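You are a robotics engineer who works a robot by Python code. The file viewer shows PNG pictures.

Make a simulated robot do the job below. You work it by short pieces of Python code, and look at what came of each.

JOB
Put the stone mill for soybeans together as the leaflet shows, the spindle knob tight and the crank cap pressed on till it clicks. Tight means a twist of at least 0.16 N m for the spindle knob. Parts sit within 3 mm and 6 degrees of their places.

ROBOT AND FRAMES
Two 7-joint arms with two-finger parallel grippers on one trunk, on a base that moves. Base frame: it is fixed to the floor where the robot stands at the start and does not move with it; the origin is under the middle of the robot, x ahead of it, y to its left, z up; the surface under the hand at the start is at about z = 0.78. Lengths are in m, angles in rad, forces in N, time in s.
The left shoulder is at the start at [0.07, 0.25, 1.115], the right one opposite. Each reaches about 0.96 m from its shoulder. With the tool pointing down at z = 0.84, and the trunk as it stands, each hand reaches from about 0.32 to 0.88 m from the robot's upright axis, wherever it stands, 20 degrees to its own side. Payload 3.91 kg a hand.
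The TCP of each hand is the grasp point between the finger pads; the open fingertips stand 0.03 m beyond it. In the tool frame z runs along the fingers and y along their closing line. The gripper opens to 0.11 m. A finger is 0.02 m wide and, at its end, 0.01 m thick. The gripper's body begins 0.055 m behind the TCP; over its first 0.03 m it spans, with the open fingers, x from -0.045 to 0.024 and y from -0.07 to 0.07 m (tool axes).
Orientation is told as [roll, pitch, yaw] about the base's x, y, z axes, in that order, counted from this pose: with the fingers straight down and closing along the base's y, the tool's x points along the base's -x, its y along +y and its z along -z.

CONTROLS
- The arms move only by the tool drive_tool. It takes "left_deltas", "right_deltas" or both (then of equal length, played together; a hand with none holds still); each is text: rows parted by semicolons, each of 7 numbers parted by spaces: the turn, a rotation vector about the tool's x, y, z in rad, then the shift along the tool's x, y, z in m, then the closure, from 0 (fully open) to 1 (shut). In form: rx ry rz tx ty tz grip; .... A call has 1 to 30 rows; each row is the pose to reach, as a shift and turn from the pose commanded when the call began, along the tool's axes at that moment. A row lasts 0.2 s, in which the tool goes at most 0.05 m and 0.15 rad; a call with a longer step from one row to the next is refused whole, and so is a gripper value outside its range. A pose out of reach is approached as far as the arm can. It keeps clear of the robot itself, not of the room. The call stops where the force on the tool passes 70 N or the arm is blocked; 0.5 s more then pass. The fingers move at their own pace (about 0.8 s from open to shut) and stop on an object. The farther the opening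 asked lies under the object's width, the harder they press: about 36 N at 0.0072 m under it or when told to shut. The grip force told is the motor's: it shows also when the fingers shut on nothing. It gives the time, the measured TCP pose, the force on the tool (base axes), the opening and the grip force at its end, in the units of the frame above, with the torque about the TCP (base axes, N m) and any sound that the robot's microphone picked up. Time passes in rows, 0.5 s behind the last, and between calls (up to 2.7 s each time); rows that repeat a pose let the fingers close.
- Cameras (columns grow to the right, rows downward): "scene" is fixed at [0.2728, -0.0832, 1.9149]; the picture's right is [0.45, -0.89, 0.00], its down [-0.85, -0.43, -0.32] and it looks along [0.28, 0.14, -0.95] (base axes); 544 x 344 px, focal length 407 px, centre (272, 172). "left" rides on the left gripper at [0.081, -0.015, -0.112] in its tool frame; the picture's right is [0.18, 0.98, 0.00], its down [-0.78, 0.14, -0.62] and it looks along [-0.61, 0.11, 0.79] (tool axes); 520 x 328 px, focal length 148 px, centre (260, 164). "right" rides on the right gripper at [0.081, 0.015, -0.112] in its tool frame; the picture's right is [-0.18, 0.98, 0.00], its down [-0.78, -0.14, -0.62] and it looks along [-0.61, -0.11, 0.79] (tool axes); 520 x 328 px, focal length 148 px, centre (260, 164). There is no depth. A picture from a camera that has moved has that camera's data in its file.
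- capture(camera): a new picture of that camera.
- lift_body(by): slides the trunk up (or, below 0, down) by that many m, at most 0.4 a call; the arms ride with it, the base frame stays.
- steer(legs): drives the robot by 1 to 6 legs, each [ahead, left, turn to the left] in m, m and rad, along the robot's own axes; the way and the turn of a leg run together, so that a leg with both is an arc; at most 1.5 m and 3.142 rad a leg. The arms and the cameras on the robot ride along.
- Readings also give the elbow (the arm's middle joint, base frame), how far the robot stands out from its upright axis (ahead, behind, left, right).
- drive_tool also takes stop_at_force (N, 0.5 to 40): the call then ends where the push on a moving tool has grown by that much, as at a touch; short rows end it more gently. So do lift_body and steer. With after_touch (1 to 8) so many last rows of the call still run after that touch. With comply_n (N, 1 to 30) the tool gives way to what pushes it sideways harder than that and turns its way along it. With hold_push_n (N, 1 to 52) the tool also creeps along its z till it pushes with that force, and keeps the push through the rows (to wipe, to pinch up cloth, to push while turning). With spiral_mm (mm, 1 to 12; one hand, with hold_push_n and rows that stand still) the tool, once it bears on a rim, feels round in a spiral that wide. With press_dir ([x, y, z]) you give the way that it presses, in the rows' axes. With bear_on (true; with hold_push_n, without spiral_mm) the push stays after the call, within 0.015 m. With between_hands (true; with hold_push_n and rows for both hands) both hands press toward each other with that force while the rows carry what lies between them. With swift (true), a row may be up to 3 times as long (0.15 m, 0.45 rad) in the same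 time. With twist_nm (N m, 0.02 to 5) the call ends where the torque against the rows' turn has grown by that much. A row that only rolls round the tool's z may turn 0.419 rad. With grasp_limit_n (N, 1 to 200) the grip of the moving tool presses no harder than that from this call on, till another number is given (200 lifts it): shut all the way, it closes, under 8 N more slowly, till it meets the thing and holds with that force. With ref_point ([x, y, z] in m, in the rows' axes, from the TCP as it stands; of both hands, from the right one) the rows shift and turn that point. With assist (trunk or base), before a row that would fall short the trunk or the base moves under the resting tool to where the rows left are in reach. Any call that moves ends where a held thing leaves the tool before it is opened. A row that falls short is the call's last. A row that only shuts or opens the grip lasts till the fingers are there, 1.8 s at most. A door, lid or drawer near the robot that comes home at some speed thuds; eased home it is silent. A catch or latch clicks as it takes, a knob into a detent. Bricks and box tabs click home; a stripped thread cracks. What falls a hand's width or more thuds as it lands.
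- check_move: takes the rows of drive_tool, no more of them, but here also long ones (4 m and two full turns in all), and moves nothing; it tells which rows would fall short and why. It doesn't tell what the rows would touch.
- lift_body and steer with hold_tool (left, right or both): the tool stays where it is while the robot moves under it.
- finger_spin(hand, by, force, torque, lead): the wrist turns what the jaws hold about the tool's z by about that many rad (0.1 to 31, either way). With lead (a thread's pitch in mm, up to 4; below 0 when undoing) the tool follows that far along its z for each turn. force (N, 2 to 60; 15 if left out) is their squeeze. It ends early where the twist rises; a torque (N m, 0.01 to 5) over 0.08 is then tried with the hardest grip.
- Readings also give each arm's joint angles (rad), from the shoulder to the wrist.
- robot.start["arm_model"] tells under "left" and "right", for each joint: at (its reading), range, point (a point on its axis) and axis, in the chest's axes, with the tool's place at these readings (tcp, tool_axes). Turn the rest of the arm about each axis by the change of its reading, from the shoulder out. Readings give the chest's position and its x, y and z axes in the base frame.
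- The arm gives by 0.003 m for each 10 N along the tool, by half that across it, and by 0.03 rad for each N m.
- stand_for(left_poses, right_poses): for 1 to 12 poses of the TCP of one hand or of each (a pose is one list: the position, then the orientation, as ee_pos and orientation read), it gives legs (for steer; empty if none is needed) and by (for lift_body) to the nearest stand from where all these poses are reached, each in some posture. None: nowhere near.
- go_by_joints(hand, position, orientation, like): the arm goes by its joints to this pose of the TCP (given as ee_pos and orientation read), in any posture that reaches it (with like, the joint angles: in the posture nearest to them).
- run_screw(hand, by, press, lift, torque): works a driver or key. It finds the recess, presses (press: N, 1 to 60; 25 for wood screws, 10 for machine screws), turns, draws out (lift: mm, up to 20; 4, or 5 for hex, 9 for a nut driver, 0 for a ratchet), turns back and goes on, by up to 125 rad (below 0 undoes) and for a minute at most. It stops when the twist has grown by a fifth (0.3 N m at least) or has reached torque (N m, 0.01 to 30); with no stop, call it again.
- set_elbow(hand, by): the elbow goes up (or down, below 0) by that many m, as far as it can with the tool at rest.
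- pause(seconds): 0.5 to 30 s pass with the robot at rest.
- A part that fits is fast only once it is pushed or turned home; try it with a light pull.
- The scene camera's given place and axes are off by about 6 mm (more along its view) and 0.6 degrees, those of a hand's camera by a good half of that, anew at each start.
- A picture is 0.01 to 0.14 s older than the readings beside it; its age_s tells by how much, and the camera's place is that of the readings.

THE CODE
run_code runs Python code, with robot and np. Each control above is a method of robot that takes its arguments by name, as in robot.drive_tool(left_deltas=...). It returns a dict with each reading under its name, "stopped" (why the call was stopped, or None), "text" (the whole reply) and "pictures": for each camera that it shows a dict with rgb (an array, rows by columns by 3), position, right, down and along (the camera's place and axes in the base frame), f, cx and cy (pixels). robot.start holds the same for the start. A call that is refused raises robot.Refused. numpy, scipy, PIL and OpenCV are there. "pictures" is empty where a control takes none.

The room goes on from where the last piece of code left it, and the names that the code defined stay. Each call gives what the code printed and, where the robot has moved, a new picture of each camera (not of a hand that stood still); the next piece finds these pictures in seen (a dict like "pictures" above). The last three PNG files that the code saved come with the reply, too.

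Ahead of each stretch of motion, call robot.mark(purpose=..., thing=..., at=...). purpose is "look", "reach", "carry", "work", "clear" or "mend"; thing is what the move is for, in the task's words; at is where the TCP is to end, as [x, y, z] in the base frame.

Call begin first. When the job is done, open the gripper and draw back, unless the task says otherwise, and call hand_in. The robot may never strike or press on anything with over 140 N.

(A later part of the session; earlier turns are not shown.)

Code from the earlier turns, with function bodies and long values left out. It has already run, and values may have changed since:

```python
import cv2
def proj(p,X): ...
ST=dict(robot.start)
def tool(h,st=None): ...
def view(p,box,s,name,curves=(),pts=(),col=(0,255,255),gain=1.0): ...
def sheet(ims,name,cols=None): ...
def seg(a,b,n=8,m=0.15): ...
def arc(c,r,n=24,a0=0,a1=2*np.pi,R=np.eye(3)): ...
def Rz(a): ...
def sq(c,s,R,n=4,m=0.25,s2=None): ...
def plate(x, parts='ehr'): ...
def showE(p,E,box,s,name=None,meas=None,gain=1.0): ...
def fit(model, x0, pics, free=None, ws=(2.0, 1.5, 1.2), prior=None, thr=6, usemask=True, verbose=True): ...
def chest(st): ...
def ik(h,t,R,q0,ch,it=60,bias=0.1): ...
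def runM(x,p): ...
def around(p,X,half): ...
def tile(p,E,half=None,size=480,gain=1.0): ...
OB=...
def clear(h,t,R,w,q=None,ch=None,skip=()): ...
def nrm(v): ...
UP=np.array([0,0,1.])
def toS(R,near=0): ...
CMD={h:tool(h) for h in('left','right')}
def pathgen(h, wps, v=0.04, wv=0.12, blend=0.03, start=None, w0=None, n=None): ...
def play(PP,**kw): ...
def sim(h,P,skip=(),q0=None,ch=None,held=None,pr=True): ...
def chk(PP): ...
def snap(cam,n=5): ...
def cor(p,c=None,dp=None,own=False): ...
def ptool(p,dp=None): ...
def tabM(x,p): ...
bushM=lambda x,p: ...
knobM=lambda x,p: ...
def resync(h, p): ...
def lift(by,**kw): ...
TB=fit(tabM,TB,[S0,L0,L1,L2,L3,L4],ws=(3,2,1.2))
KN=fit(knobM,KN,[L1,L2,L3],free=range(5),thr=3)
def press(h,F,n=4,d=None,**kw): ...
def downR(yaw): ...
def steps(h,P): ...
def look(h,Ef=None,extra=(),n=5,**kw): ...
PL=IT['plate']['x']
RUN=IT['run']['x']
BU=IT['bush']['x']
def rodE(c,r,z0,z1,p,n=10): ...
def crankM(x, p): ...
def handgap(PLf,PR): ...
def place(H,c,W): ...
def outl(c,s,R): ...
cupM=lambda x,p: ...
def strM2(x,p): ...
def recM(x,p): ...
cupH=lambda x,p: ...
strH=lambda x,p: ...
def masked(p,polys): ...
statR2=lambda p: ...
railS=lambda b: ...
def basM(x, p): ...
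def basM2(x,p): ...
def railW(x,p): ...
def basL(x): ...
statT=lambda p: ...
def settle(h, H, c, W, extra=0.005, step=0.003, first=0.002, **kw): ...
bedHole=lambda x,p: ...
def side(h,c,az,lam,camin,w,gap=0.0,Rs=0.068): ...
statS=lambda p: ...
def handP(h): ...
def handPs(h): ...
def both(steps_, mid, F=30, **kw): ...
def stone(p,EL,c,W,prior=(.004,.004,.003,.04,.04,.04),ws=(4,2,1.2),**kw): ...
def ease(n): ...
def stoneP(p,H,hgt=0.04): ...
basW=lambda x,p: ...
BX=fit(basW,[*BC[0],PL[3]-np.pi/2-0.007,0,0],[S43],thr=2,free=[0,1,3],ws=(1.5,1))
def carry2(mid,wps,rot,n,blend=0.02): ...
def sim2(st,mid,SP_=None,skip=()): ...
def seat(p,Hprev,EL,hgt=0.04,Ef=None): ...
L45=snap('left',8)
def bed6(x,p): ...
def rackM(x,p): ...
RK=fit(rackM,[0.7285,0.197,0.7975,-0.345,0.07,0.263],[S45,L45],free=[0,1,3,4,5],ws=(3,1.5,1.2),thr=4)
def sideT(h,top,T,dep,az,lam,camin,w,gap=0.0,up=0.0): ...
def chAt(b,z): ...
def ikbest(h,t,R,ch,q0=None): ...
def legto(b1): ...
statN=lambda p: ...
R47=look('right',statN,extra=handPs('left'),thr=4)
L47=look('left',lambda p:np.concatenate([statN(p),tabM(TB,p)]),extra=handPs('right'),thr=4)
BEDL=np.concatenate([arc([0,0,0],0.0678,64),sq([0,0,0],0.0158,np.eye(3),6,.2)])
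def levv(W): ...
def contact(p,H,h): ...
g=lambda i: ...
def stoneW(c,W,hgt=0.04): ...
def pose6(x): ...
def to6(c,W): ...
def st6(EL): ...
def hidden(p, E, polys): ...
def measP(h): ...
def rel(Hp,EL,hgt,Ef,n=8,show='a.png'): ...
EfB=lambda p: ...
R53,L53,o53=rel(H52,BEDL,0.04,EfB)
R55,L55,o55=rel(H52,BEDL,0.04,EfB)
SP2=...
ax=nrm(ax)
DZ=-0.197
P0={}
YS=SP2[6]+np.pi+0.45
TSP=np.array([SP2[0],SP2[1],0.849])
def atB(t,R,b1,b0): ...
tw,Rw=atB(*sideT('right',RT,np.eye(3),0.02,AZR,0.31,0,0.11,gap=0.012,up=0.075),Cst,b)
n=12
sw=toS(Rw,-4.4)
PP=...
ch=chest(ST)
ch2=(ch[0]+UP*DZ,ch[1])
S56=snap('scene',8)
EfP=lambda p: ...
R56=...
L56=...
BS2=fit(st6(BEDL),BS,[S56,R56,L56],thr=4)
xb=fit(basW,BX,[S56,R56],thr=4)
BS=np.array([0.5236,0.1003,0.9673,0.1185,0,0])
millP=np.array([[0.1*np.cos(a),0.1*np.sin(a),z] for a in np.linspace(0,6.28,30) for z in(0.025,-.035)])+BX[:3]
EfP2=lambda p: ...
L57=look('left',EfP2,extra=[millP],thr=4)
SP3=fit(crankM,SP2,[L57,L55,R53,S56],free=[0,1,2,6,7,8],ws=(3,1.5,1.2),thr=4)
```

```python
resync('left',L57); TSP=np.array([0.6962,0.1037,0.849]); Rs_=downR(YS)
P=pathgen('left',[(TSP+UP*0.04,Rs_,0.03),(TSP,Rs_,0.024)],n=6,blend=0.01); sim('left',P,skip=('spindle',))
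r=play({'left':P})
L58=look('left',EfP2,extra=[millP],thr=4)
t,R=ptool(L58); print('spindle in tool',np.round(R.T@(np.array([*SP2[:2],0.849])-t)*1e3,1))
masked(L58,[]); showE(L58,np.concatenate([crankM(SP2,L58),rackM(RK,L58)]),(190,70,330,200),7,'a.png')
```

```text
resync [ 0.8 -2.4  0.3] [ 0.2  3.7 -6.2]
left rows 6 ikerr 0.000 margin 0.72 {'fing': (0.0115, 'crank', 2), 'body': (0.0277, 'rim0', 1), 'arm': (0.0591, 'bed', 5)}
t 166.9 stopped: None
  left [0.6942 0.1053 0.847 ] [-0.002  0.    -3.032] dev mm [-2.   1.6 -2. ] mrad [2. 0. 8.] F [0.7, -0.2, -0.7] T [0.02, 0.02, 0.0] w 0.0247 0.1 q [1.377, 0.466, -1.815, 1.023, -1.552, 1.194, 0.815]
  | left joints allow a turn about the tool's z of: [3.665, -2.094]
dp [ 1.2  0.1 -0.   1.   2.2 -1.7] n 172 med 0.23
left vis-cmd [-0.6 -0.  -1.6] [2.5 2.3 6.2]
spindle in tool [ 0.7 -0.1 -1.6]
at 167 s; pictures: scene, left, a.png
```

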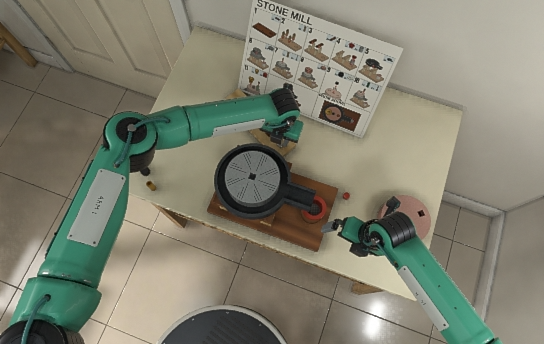

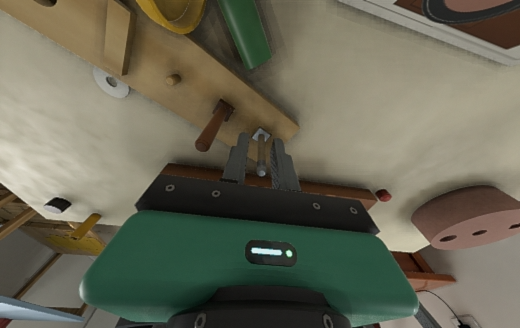

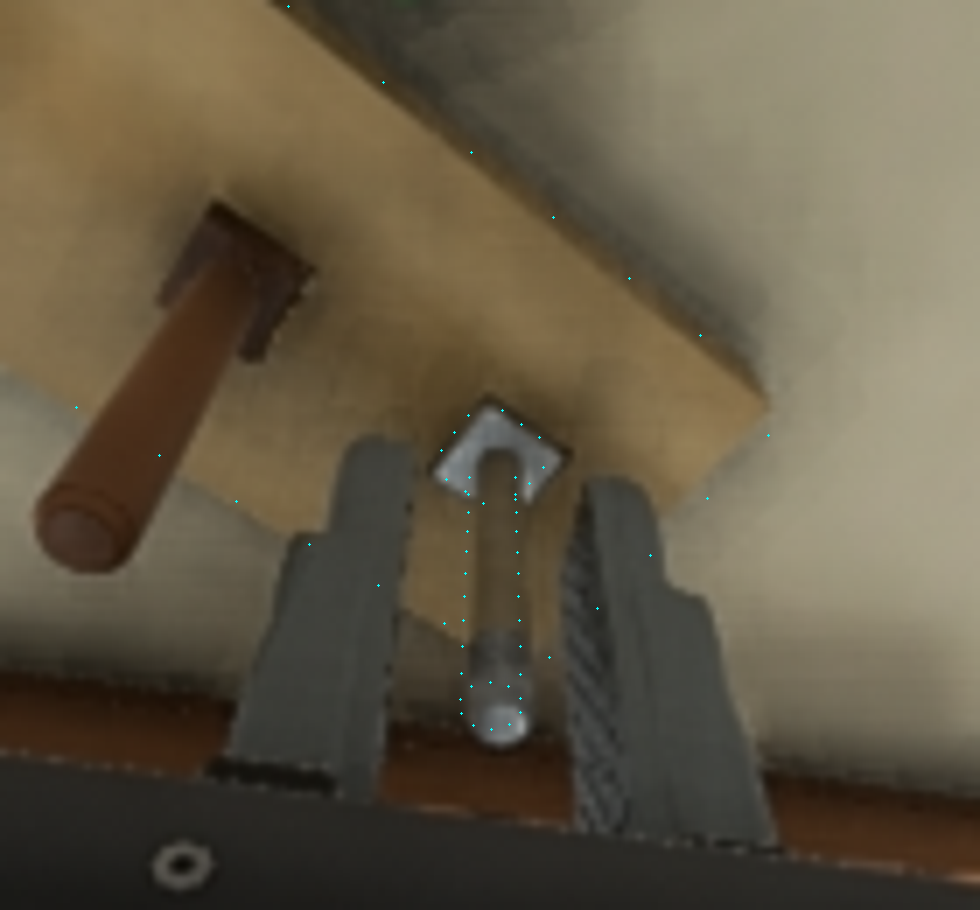

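```python
t,R=CMD['left']; t=t+[0.0003,-0.0006,0]
P=[(t,R,0.012),(t,R,0.0),(t,R,0.0)]+[(t+UP*z,R,0.0) for z in(0.005,0.014,0.028,0.05,0.075)]
robot.mark(purpose='carry',thing='spindle',at=[0.5236,0.1003,1.014])
r=play({'left':P})
L59=look('left',EfP2,extra=[millP],thr=4,n=8)
view(cor(L59),(220,100,300,190),11,'a.png',gain=1.3)
```

```text
t 169.4 stopped: None
  left [0.6954 0.1055 0.9213] [-0.002 -0.001 -3.032] dev mm [-1.1  2.4 -2.7] mrad [2. 1. 8.] F [-1.0, -0.4, -0.4] T [0.0, -0.08, -0.02] w 0.007 36.0 q [1.482, 0.518, -1.789, 1.124, -1.531, 1.299, 0.85]
  | left joints allow a turn about the tool's z of: [3.84, -2.094]
dp [ 1.2 -0.8  1.3  2.9  2.3 -3.3] n 214 med 0.21
left vis-cmd [ 0.4  0.4 -0.7] [3.7 4.1 4.8]
at 169 s; pictures: scene, left, a.png
```

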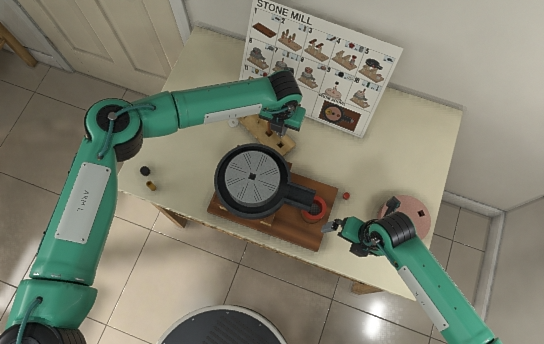

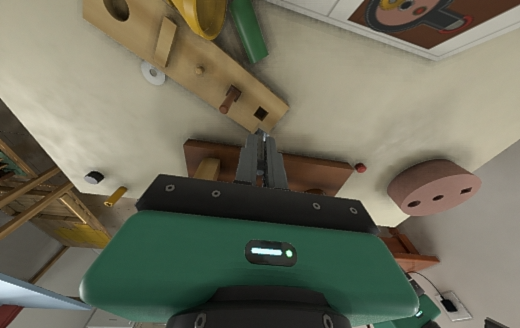

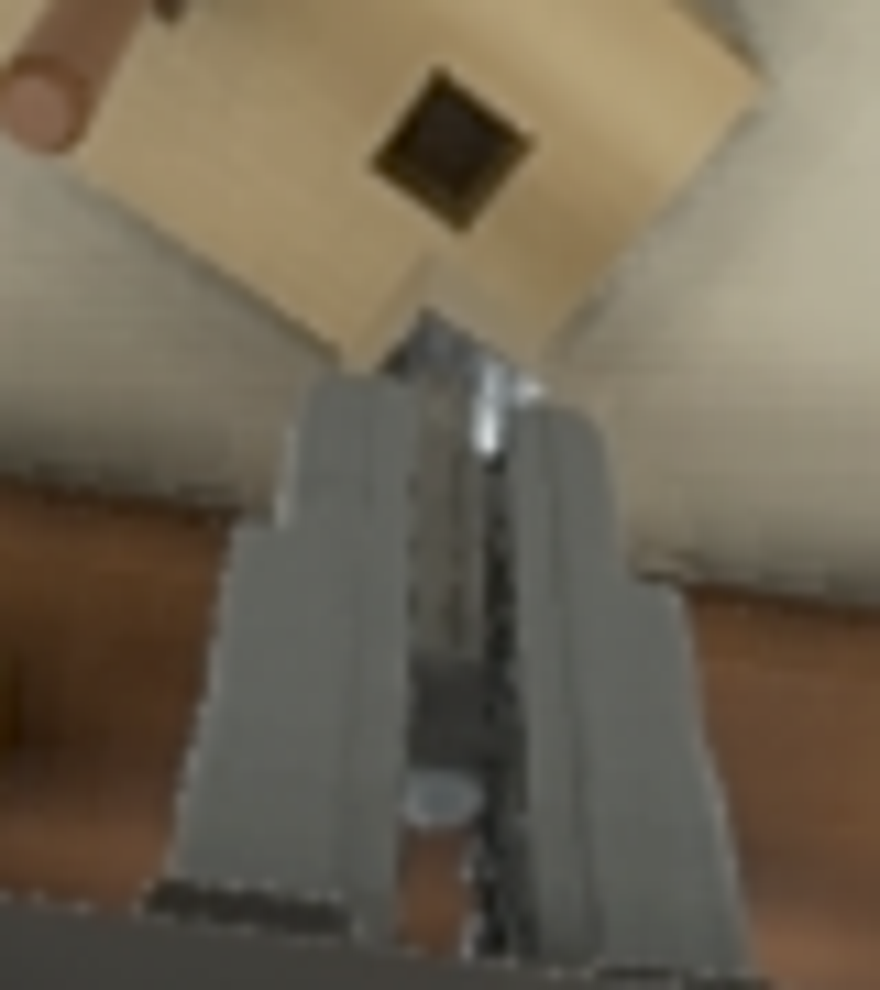

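```python
sock=lambda x,p:sq(x[:3],x[4],Rz(x[3]),5,.2)
masked(L59,[]); xs=fit(sock,[0.696,0.1036,0.7975,-0.348,0.016],[L59],free=[0,1,3,4],usemask=False)
xs58=fit(sock,[0.696,0.1036,0.7975,-0.348,0.016],[L58],free=[0,1,3,4],usemask=False)
t,R=ptool(L58); print('socket in tool at grasp',np.round(R.T@(xs58[:3]-t)*1e3,1))
def footH(x,p):
    # x: centre of the foot's top in the tool, turn about tool z, side, length
    t,R=ptool(p); K=np.array([[1,1,0],[-1,1,0],[-1,-1,0],[1,-1,0]])*x[4]/2@Rz(x[3]).T+x[:3]; i=int(np.argmax(K[:,0])); E=[]
    for j in((i+1)%4,(i-1)%4):
        E+=[seg(K[i],K[i]+(K[j]-K[i])*0.7,6,.15),seg(K[i]+[0,0,x[5]],K[i]+(K[j]-K[i])*0.7+[0,0,x[5]],6,.15)]
    return np.concatenate(E)@R.T+t
W_=R.T@Rz(xs[3]); y0=np.arctan2(W_[1,0],W_[0,0]); print(y0)
xf=fit(footH,[0.0007,0,0.0468,y0,0.015,0.016],[L59],free=[0,1,5],usemask=False,thr=3)
xf2=fit(footH,xf,[L59],free=[0,1,3,5],usemask=False,thr=3)
showE(L59,np.concatenate([footH(xf,L59),sock(xs,L59)]),(240,100,285,145),20,'a.png',gain=1.3)
```

```text
n [20] med px 0.035 x [ 0.6948  0.1023  0.7975 -0.3479  0.0174]
n [17] med px 0.038 x [ 0.6936  0.102   0.7975 -0.3408  0.016 ]
socket in tool at grasp [-2.1  1.6 49.9]
0.45571986692719074
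n [23] med px 0.062 x [-0.0002 -0.0001  0.0468  0.4557  0.015   0.0152]
n [23] med px 0.093 x [-0.0002 -0.0002  0.0468  0.4775  0.015   0.0153]
at 169 s; pictures: a.png
```

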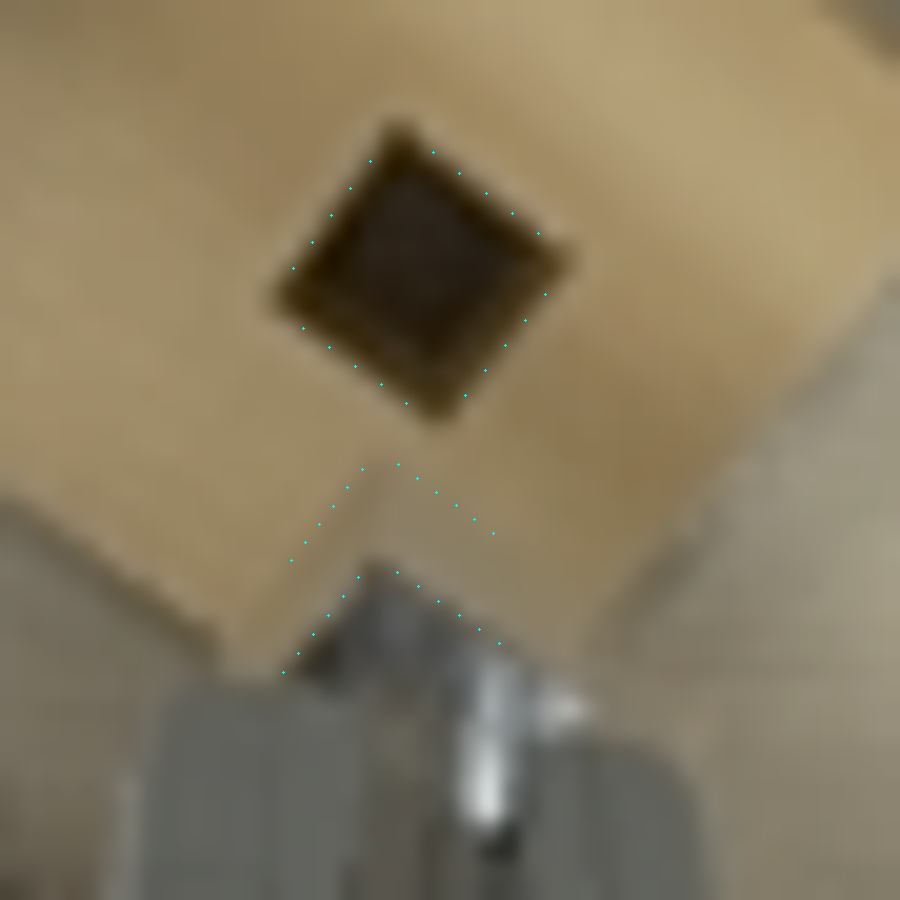

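```python
OB.pop('spindle',None); OB['rack']=('b',np.array([RK[0],RK[1],0.79]),Rz(RK[3]),np.array([0.07,0.263,0.02]))
resync('left',L59)
HSP=(np.array([0.0,-0.0001,0.0468]),Rz(0.462)@np.diag([1,-1,-1.]))   # foot's top centre, foot axes (z up)
t,R=CMD['left']; Wf=R@HSP[1]; yf=np.arctan2(Wf[1,0],Wf[0,0]); yT=yf+((0.1185-yf+np.pi/4)%(np.pi/2)-np.pi/4); print(yf,yT)
tg,Rg=place(HSP,[BS[0],BS[1],BS[2]+0.016+0.007],Rz(yT)); print(tg,toS(Rg,3))
n=13; spP=np.array([[a,b_,z] for a in(-.008,.008) for b_ in(-.008,.008) for z in(0.047,0.064)])
PP={'left':pathgen('left',[(np.array([0.685,0.103,1.065]),None,0.0),(tg+UP*0.025,Rg,0.0),(tg,Rg,0.0)],n=n,blend=0.05),
    'right':pathgen('right',[(tw,sw,0.11)],n=n)}
sim('left',PP['left'],held=spP); sim('right',PP['right']); print(steps('left',PP['left']),steps('right',PP['right']),handgap(PP['left'],PP['right'])); chk(PP)
```

```text
resync [ 0.4  0.4 -0.7] [3.7 4.1 4.8]
-0.35563843738482154 0.1185000000000001
[0.5237 0.1002 1.0371] [0.     0.     3.7221]
left rows 13 ikerr 0.000 margin 0.51 {'fing': (0.0396, 'bed', 12), 'body': (0.0521, 'rim0', 0), 'arm': (0.1286, 'bed', 0), 'held': (0.0056, 'bed', 12)}
right rows 13 ikerr 0.000 margin 0.76 {'fing': (0.0288, 'cup', 3), 'body': (0.0714, 'spout', 5), 'arm': (0.1717, 'spout', 0)}
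(np.float64(0.0268), np.float64(0.079)) (np.float64(0.0006), np.float64(0.123)) 0.204
check: every row is in reach
at 169 s; pictures: scene
```

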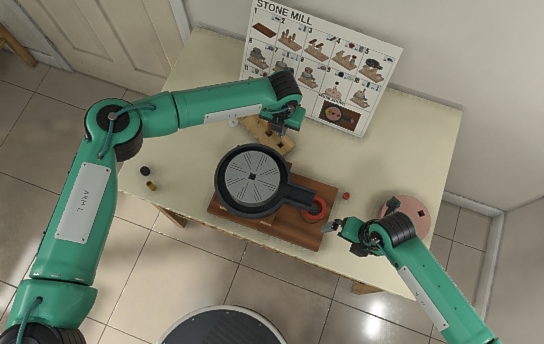

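```python
P=pathgen('left',[(np.array([0.685,0.103,1.065]),None,0.0),(tg+UP*0.025,Rg,0.0),(tg,Rg,0.0)],n=11,blend=0.05); print(steps('left',P))
r=play({'left':P})
EfS=lambda p:np.concatenate([st6(BEDL)(BS,p)[:64],basW(BX,p)[~hiddenS(p,basW(BX,p))],rackM2(p)[~hiddenS(p,rackM2(p))]])
def hiddenS(p,E,top=None):
    # samples hidden by the stones
    q=cor(p); m=np.zeros(p['rgb'].shape[:2],np.uint8); P_=stoneW(np.array([BS[0],BS[1],top or TOP]),np.eye(3),(top or TOP)-0.9275)
    cv2.fillConvexPoly(m,cv2.convexHull(np.int32(np.round(np.clip(proj(q,P_),-3000,3000)))),1); m=cv2.dilate(m,np.ones((5,5),np.uint8))
    uv=proj(q,E[:,0]); return m[np.clip(uv[:,1].astype(int),0,327),np.clip(uv[:,0].astype(int),0,519)]>0
TOP=0.9673; rackM2=lambda p:rackM(RK,p)[:0]
EfS=lambda p:np.concatenate([st6(BEDL)(BS,p)[:64],basW(BX,p)[~hiddenS(p,basW(BX,p))]])
L60=look('left',EfS,thr=4,n=8)
xh=fit(sock,[*BS[:3],0.1185,0.0158],[L60],free=[0,1],usemask=True,thr=4)
xf3=fit(footH,xf,[L60],free=[0,1],usemask=False,thr=3)
showE(L60,np.concatenate([footH(xf,L60),st6(BEDL)(BS,L60)]),(225,85,295,155),13,'a.png',gain=1.3)
showE(L60,EfS(L60),(100,0,420,210),4,'b.png',gain=1.3)
```

```text
(np.float64(0.0325), np.float64(0.095))
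t 172.0 stopped: None
  left [0.5193 0.1009 1.0365] [ 0.009 -0.002 -2.562] dev mm [-4.4  0.7 -0.6] mrad [-9. -3. -1.] F [0.3, 0.7, -0.4] T [-0.01, -0.05, -0.01] w 0.007 36.0 q [1.716, 0.812, -1.803, 1.883, -1.518, 1.41, 1.766]
  | left joints allow a turn about the tool's z of: [4.712, -1.222]
dp [ 0.5  1.9 -0.8 -1.6 -1.3 -5.3] n 136 med 0.13
left vis-cmd [-2.3  1.8 -1. ] [-9.5 -4.5 -6.2]
n [6] med px 0.052 x [0.5235 0.1012 0.9673 0.1185 0.0158]
n [22] med px 0.226 x [ 0.0008 -0.0013  0.0468  0.4557  0.015   0.0152]
at 172 s; pictures: scene, left, a.png, b.png
```

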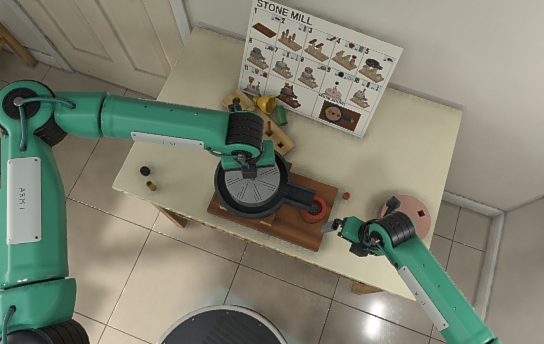

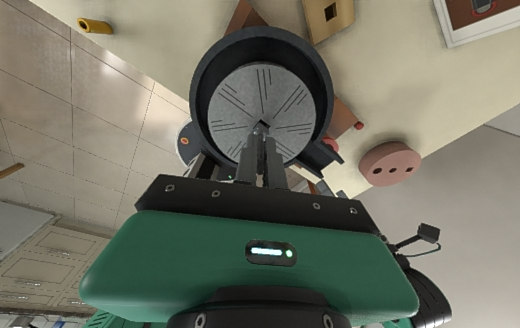

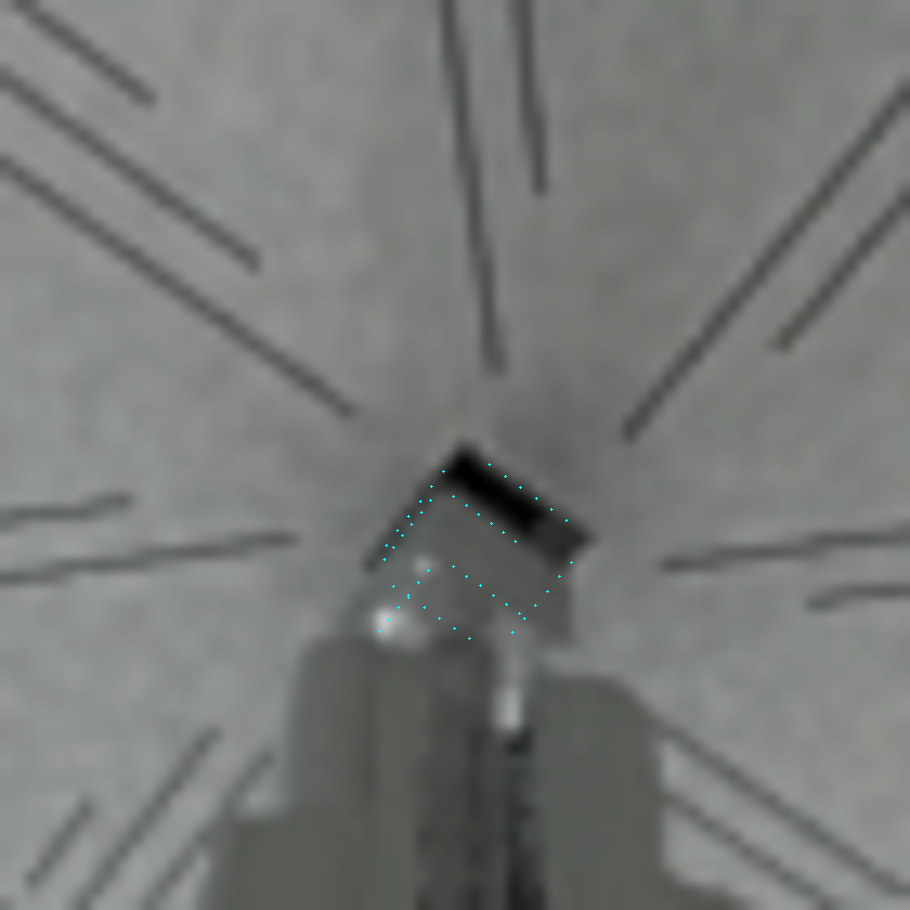

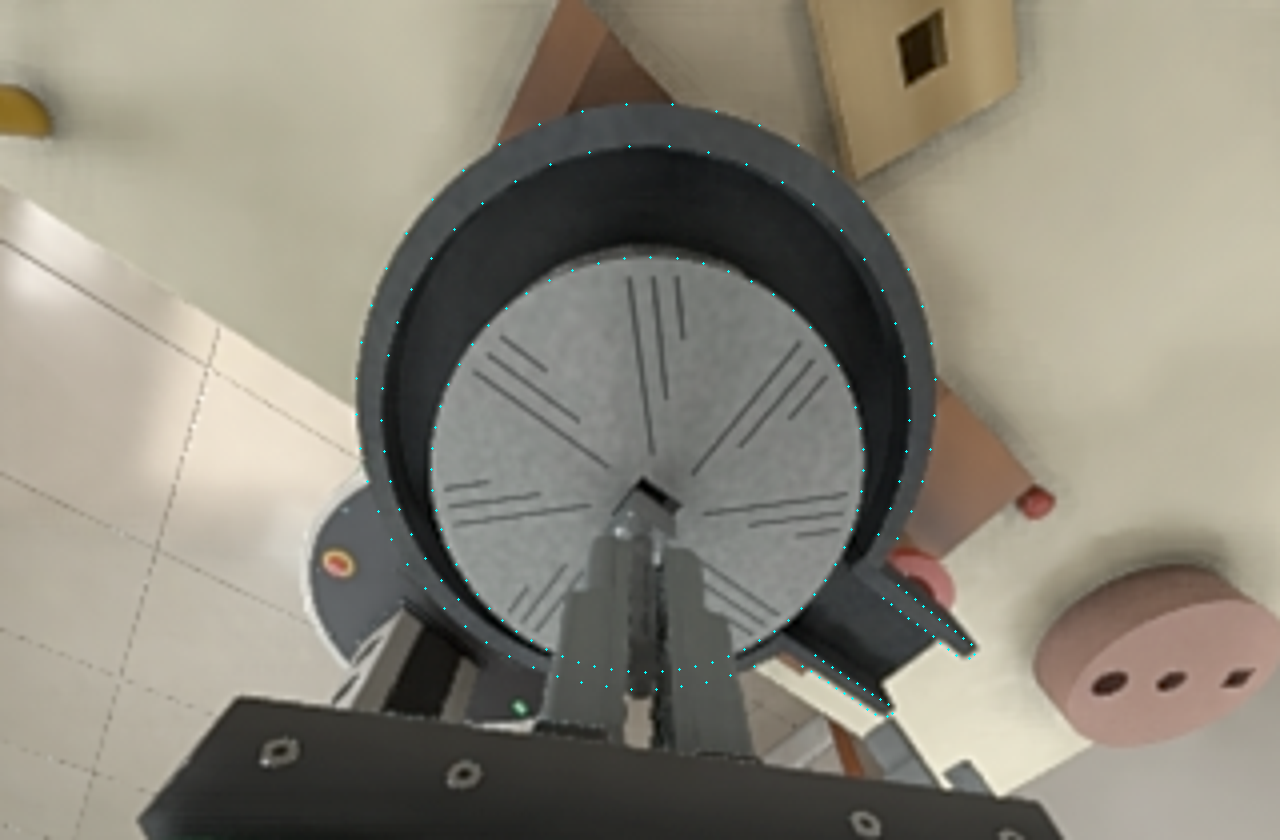

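```python
resync('left',L60)
r=settle('left',HSP,[BS[0],BS[1]+0.0003,BS[2]],Rz(yT),extra=0.006,step=0.003,first=0.002,stop_at_force=7)
L61=look('left',EfS,thr=4,n=6); t,R=ptool(L61); print('foot top',t+R@HSP[0])
showE(L61,np.concatenate([footH(xf,L61),st6(BEDL)(BS,L61)]),(225,85,295,155),13,'a.png',gain=1.3)
```

```text
resync [-2.3  1.8 -1. ] [-9.5 -4.5 -6.2]
t 174.7 stopped: stopped in row 10 (left hand): the force on the tool changed by as much as was asked; the commanded pose now lies on the row's line, as far along as the tool got
  left [0.5222 0.1002 1.0124] [ 0.     0.007 -2.554] dev mm [-1.5 -0.3  4.3] mrad [ 4. -6.  7.] F [-1.3, -0.8, 0.3] T [-0.01, 0.07, -0.05] w 0.007 36.6 q [1.679, 0.796, -1.819, 1.868, -1.557, 1.386, 1.78]
  | left joints allow a turn about the tool's z of: [4.712, -1.222]
  | stopped in row 10 (left hand): the force on the tool changed by as much as was asked; the commanded pose now lies on the row's line, as far along as the tool got
left to go mm [-1.5 -0.3 -1.7]
dp [ 0.7  1.3 -0.3 -2.  -0.7 -4.6] n 134 med 0.12
left vis-cmd [1.7 0.2 0.2] [-2.3 -0.9 -6.1]
foot top [0.5241 0.1006 0.9658]
at 175 s; pictures: scene, left, a.png
```

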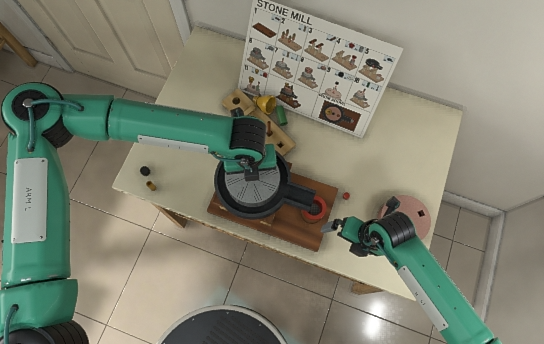

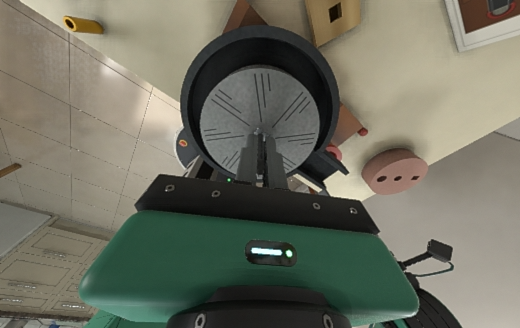

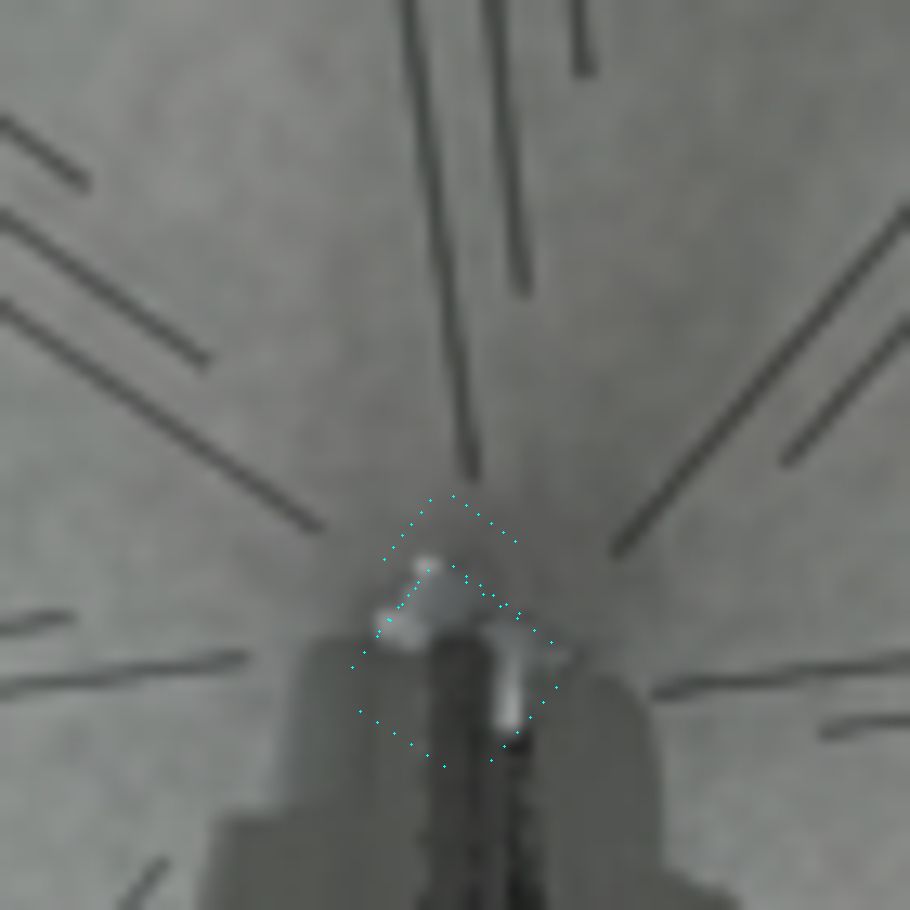

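```python
robot.mark(purpose='work',thing='spindle',at=[0.5236,0.1003,1.012])
r=press('left',16,n=4); print(r['text'][-400:]); print([k for k in r if 'sound' in k])
L62=look('left',EfS,thr=4,n=6); t,R=ptool(L62); print('foot top',t+R@HSP[0])
```

```text
t 175.7 stopped: None
  left [0.5223 0.1003 1.0123] [ 0.001  0.007 -2.554] dev mm [ 0.1  0.1 -0.1] mrad [-1. -1. -0.] F [-3.2, -0.3, 14.8] T [-0.02, 0.21, -0.03] w 0.007 36.3 q [1.674, 0.796, -1.817, 1.861, -1.559, 1.384, 1.775]
  | left joints allow a turn about the tool's z of: [4.712, -1.222]
went [ 0.1  0.1 -0.1] [-2.79, 0.1, 11.22]
635, 1.614, -1.545, 1.185, 0.867]
right_elbow: [0.2891, -0.5263, 1.1613]
left joints allow a turn about the tool's z of: [4.712, -1.222]
trunk travel left (down, up): [-0.681, 0.259]
robot x, y, heading: [-0.0672, -0.0413, -0.13]
stands out: [0.699, 0.29, 0.6, 0.51]
chest position: [-0.0617, -0.0404, 1.2464]
chest axes: [[0.9915, -0.1304, -0.0026], [0.1304, 0.9915, 0.0001], [0.0025, -0.0005, 1.0]]
[]
dp [ 0.6  1.2 -0.2 -2.1 -0.7 -4.5] n 135 med 0.13
left vis-cmd [1.6 0.1 0.2] [-2.8 -1.  -6. ]
foot top [0.5242 0.1005 0.9657]
at 176 s; pictures: scene
```

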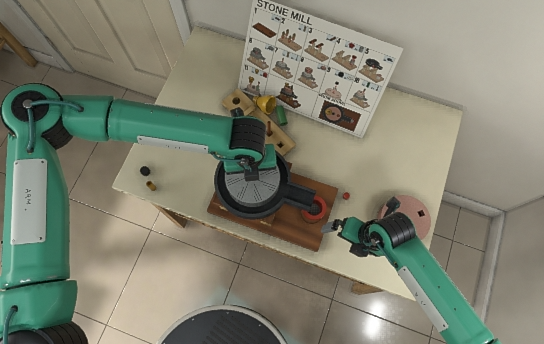

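```python
MS=np.array([0.5239,0.1005,1.029]); OB['mspin']=('c',MS[:2].copy(),0.005,0.96,1.03)
t,R=CMD['left']; t=t-UP*0.0045; CMD['left']=(t,R)
P0=[(t+UP*0.004,R,0.0),(t+UP*0.004,R,0.02),(t+UP*0.012,R,0.036)]
YB=3.0; TBU=np.array([BU[0],BU[1],0.837])
P=P0+pathgen('left',[(t+UP*0.075,None,0.04),(np.array([0.44,0.30,1.02]),None,0.04),(TBU+UP*0.075,downR(YB),0.04),(TBU+UP*0.035,downR(YB),0.04)],start=P0[-1][:2],w0=0.036,n=15,blend=0.035)
sim('left',P[3:]); print(steps('left',P)); chk({'left':P})
robot.mark(purpose='reach',thing='bushing',at=[float(v) for v in TBU])
if steps('left',P)[0]<0.05 and steps('left',P)[1]<0.15: r=play({'left':P})
```

```text
left rows 15 ikerr 0.000 margin 0.41 {'fing': (0.0128, 'mspin', 0), 'body': (0.0589, 'mspin', 0), 'arm': (0.1419, 'mspin', 0)}
(np.float64(0.0394), np.float64(0.118))
check: every row is in reach
t 179.9 stopped: None
  left [0.4074 0.3771 0.8699] [-0.001 -0.008  3.003] dev mm [-0.8  1.5 -2.1] mrad [2. 8. 3.] F [-0.5, -0.4, 0.5] T [0.02, 0.02, -0.02] w 0.0394 0.0 q [1.417, 1.461, -1.941, 2.004, -1.824, 1.112, 0.597]
  | left joints allow a turn about the tool's z of: [3.491, -2.269]
at 180 s; pictures: scene, left
```

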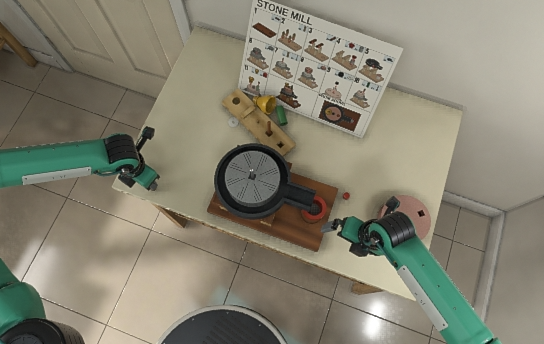

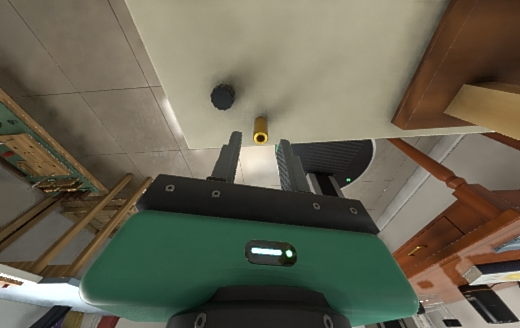

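```python
L63=look('left',lambda p:np.concatenate([bushM(BU,p),knobM(KN,p),tabM(TB,p),plate(PL)[88:]]),thr=4,n=8,extra=[millP])
S63=snap('scene',8)
BU2=fit(bushM,BU,[L63,L47,R47,L45,S56],free=[0,1,2,3,4],thr=4); KN2=fit(knobM,KN,[L63,L47,R47,L57,S56],free=[0,1,2,3],thr=4)
BU3=fit(bushM,BU2,[L63],free=[0,1],thr=4)
sheet([tile(L63,bushM(BU3,L63),size=600,gain=1.3),tile(L63,knobM(KN2,L63),size=600,gain=1.8),view(cor(S63),around(S63,[*MS[:2],0.99],20),15,None,curves=[np.array([[*MS[:2],0.966],MS])])],'a.png')
```

```text
dp [0.4 0.4 0.9 2.8 0.3 0.6] n 130 med 0.17
left vis-cmd [ 0.9  0.5 -0.8] [3.8 7.9 3.2]
n [48, 26, 44, 14, 47] med px 0.247 x [0.4081 0.3756 0.8292 0.0084 0.0046 0.782 ]
n [37, 37, 38, 38, 33] med px 0.276 x [0.4408 0.4229 0.7983 0.0132 0.7822]
n [48] med px 0.215 x [0.4082 0.3757 0.8292 0.0084 0.0046 0.782 ]
at 180 s; pictures: a.png
```

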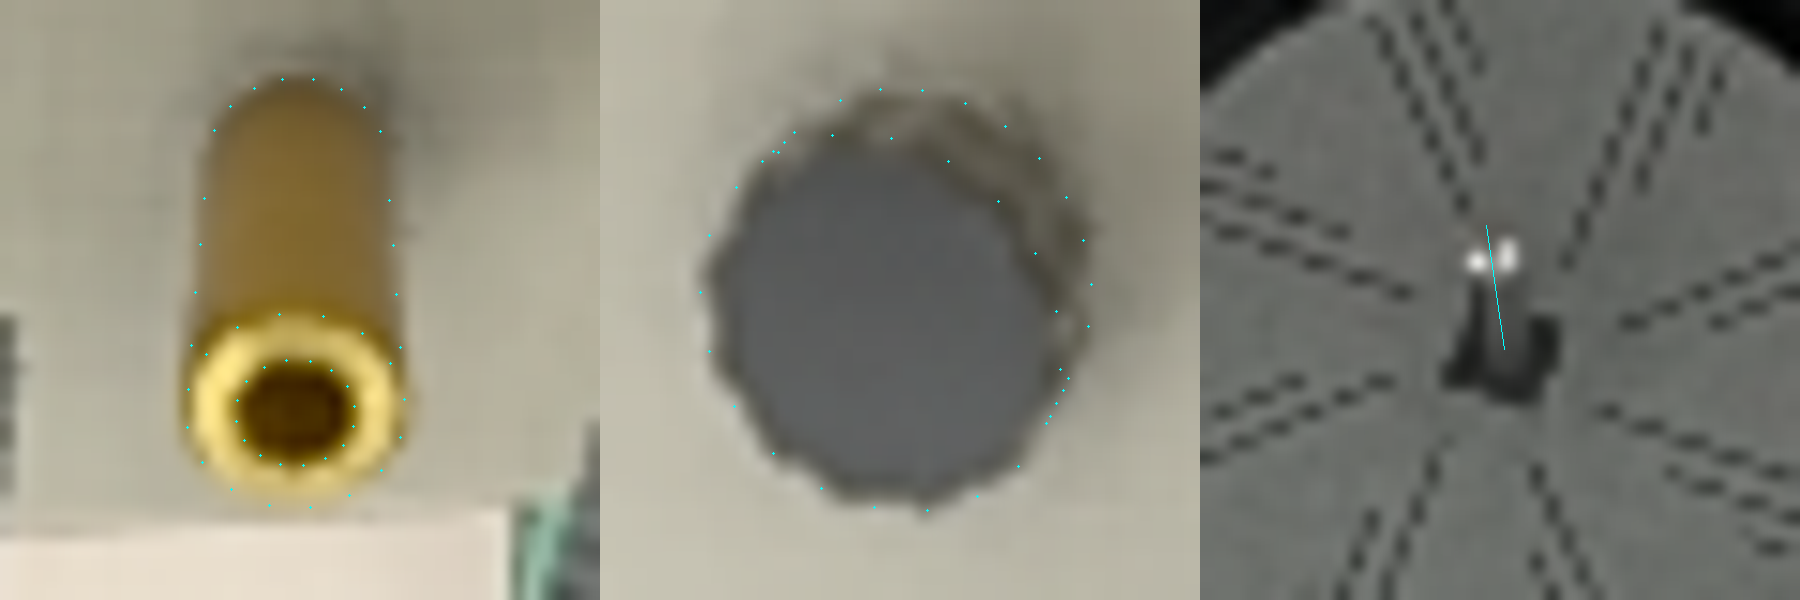

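```python
resync('left',L63); BU=BU2.copy(); KN=KN2.copy(); Rb_=downR(YB); TBU=np.array([0.4082,0.3757,0.837])
P=pathgen('left',[(TBU+UP*0.02,Rb_,0.034),(TBU,Rb_,0.028)],n=4,blend=0.005)
P=P+[(TBU,Rb_,0.02),(TBU,Rb_,0.0),(TBU,Rb_,0.0)]
r=play({'left':P})
L64=look('left',lambda p:np.concatenate([knobM(KN,p),tabM(TB,p),plate(PL)[88:]]),thr=4,n=8,extra=[millP])
def bushH(x,p):
    # x: centre of the bottom in the tool, lean about tool y, radius, length
    t,R=ptool(p); c=t+R@x[:3]; a=R@np.array([-np.sin(x[3]),0,-np.cos(x[3])]); return tubeE(c,a,x[4],x[5],p,rin=0.0046)
def tubeE(c,a,r,L,p,rin=None,sides=(0.05,0.4),top=True):
    eye=cor(p)['position']; d=eye-c; u=nrm(d-a*(d@a)); F=np.stack([u,np.cross(a,u),a],1); b=np.arccos(r/np.linalg.norm(d-a*(d@a)))
    E=[arc(c,r,14,-b*.9,b*.9,F)]
    for s_ in(1,-1):
        o=F@[r*np.cos(b),s_*r*np.sin(b),0]; E.append(seg(c+o+a*L*sides[0],c+o+a*L*sides[1],6,.05))
    if top:
        E+=[arc(c+a*L,r,6,-.6,.6,F),arc(c+a*L,r,6,np.pi-.6,np.pi+.6,F)]
        if rin: E.append(arc(c+a*L,rin,12,R=F))
    return np.concatenate(E)
t,R=ptool(L64); x0=[*(R.T@(np.array([*TBU[:2],0.78])-t)),0,0.0084,0.0492]; print(np.round(x0,4))
xb_=fit(bushH,x0,[L64],free=[0,1,3],usemask=False,thr=4)
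showE(L64,bushH(xb_,L64),(230,110,295,185),12,'a.png',gain=1.3)
```

```text
resync [ 0.9  0.5 -0.8] [3.8 7.9 3.2]
t 181.8 stopped: None
  left [0.4095 0.3751 0.8352] [0.003 0.01  2.994] dev mm [ 1.3 -0.6 -1.8] mrad [-4. -9. -6.] F [0.1, 0.2, 1.4] T [-0.01, 0.03, -0.02] w 0.0171 36.0 q [1.449, 1.414, -2.068, 1.962, -1.862, 1.004, 0.621]
  | left joints allow a turn about the tool's z of: [3.665, -2.269]
dp [ 0.4  1.6  0.2  0.9 -0.8  1.4] n 83 med 0.17
left vis-cmd [ 1.8 -0.1 -1.5] [-3.3 -9.7 -5. ]
[-0.0023  0.0001  0.0555  0.      0.0084  0.0492]
n [49] med px 0.415 x [-0.0029  0.0001  0.0555 -0.0286  0.0084  0.0492]
at 182 s; pictures: scene, left, a.png
```

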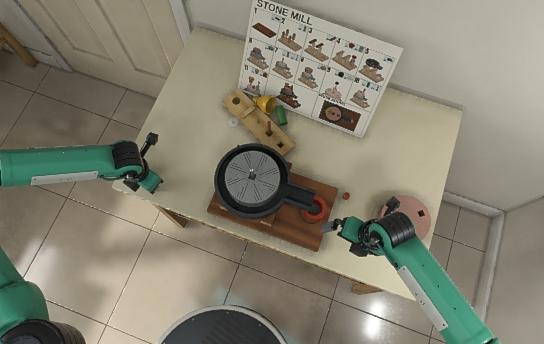

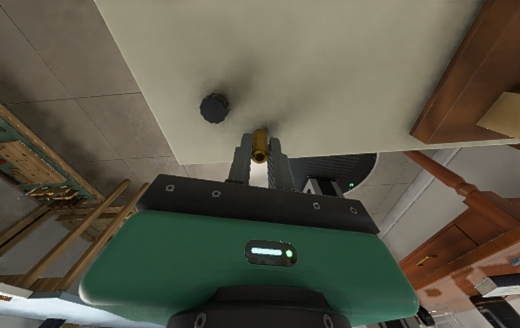

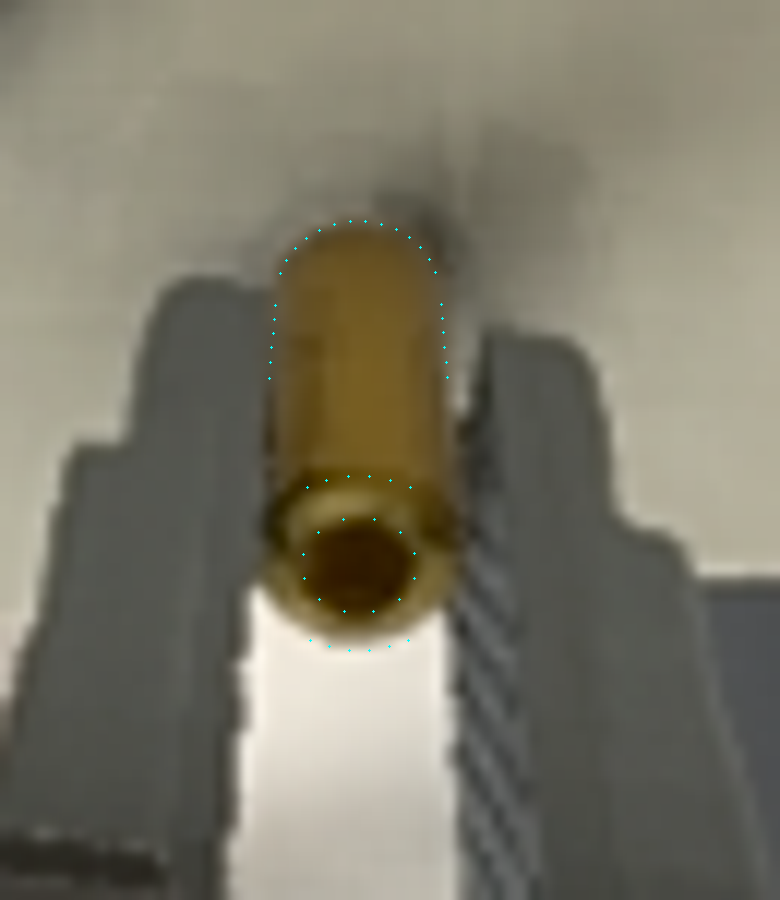

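```python
OB.pop('bush',None); resync('left',L64); t,R=CMD['left']
HBU=(np.array([-0.0025,0.0001,0.0555]),R.T@Rz(YB))
YB2=2.5; tg,Rg=place(HBU,MS+UP*0.007,Rz(YB2)); print(tg)
buP=np.array([[a,b_,z] for a in(-.011,.006) for b_ in(-.008,.008) for z in(0.03,0.056)])
P=pathgen('left',[(t+[0.005,-0.01,0.10],None,0.0),(np.array([0.47,0.24,1.09]),None,0.0),(tg+UP*0.025,Rg,0.0),(tg,Rg,0.0)],n=14,blend=0.05)
sim('left',P,held=buP); print(steps('left',P)); chk({'left':P})
robot.mark(purpose='carry',thing='bushing',at=[0.524,0.1005,1.022])
if steps('left',P)[0]<0.05:
    r=play({'left':P})
    L65=look('left',EfS,thr=4,n=8)
    t,R=ptool(L65); print('bottom-MS',np.round((t+R@HBU[0]-MS)*1e3,1))
    spinE=lambda x,p:np.concatenate([rodE(x[:2],0.004,0.975,1.0,p),sq([x[0],x[1],0.9673],0.0158,Rz(0.1185),4,.2)])
    showE(L65,np.concatenate([bushH(xb_,L65),spinE(MS,L65),arc(MS,0.004,10)]),(230,85,295,165),12,'a.png',gain=1.3)
```

```text
resync [ 1.8 -0.1 -1.5] [-3.3 -9.7 -5. ]
[0.5256 0.0995 1.0915]
left rows 14 ikerr 0.000 margin 0.39 {'fing': (0.0315, 'mspin', 13), 'body': (0.1073, 'knob', 0), 'arm': (0.1619, 'rim7', 0), 'held': (0.0085, 'mspin', 13)}
(np.float64(0.0388), np.float64(0.116))
check: every row is in reach
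t 185.1 stopped: None
  left [0.5252 0.0993 1.091 ] [0.004 0.011 2.497] dev mm [-0.4 -0.2 -0.5] mrad [-2.  1.  2.] F [-0.5, -0.4, -1.5] T [0.02, 0.01, -0.01] w 0.0171 36.0 q [1.773, 0.806, -1.74, 1.862, -1.45, 1.499, 0.529]
  | left joints allow a turn about the tool's z of: [3.491, -2.443]
dp [ 1.1  3.  -0.6 -1.7 -1.9 -4. ] n 136 med 0.12
left vis-cmd [ 0.7  1.1 -0.6] [-3.5 -1.7 -2.1]
bottom-MS [0.8 0.9 6.3]
at 185 s; pictures: scene, left, a.png
```

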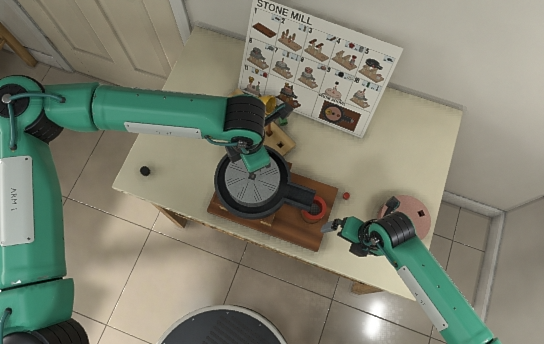

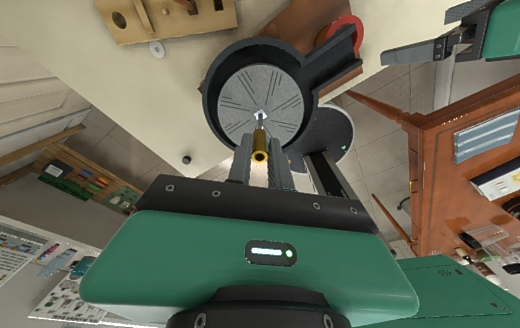

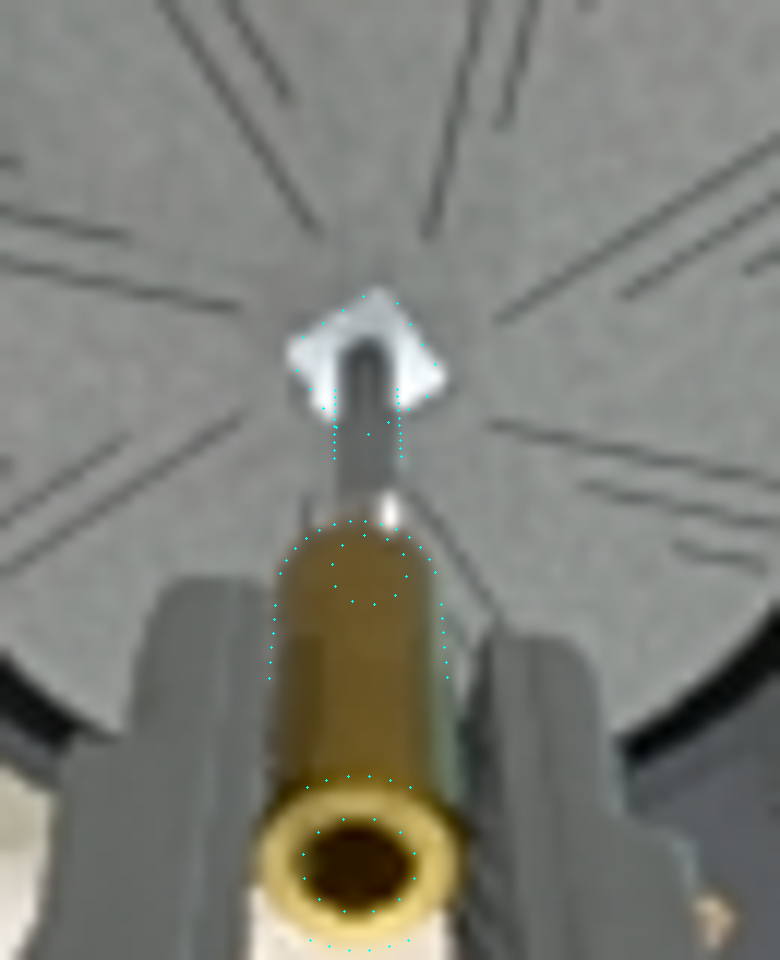

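```python
resync('left',L65)
r=settle('left',HBU,[MS[0],MS[1],0.9665],Rz(YB2),extra=0.005,step=0.005,first=0.002,stop_at_force=6)
L66=look('left',EfS,thr=4,n=6); t,R=ptool(L66); print('bottom',t+R@HBU[0])
showE(L66,np.concatenate([bushH(xb_,L66),arc(MS,0.004,10)]),(230,105,295,195),11,'a.png',gain=1.3)
```

```text
resync [ 0.7  1.1 -0.6] [-3.5 -1.7 -2.1]
t 189.0 stopped: stopped in row 16 (left hand): the force on the tool changed by as much as was asked; the commanded pose now lies on the row's line, as far along as the tool got
  left [0.5254 0.097  1.0207] [-0.001 -0.001  2.498] dev mm [-0.2 -2.5  3.7] mrad [9. 7. 3.] F [-1.5, 0.6, 0.1] T [-0.01, 0.05, -0.01] w 0.0171 35.8 q [1.665, 0.794, -1.782, 1.857, -1.552, 1.412, 0.541]
  | left joints allow a turn about the tool's z of: [3.491, -2.443]
  | stopped in row 16 (left hand): the force on the tool changed by as much as was asked; the commanded pose now lies on the row's line, as far along as the tool got
left to go mm [-0.2 -2.5 -1.3]
dp [ 1.   2.8 -0.1 -2.7 -1.  -5.1] n 133 med 0.13
left vis-cmd [0.7 1.8 0.9] [-3.9 -0.6 -4.6]
bottom [0.5241 0.1001 0.9661]
at 189 s; pictures: scene, left, a.png
```

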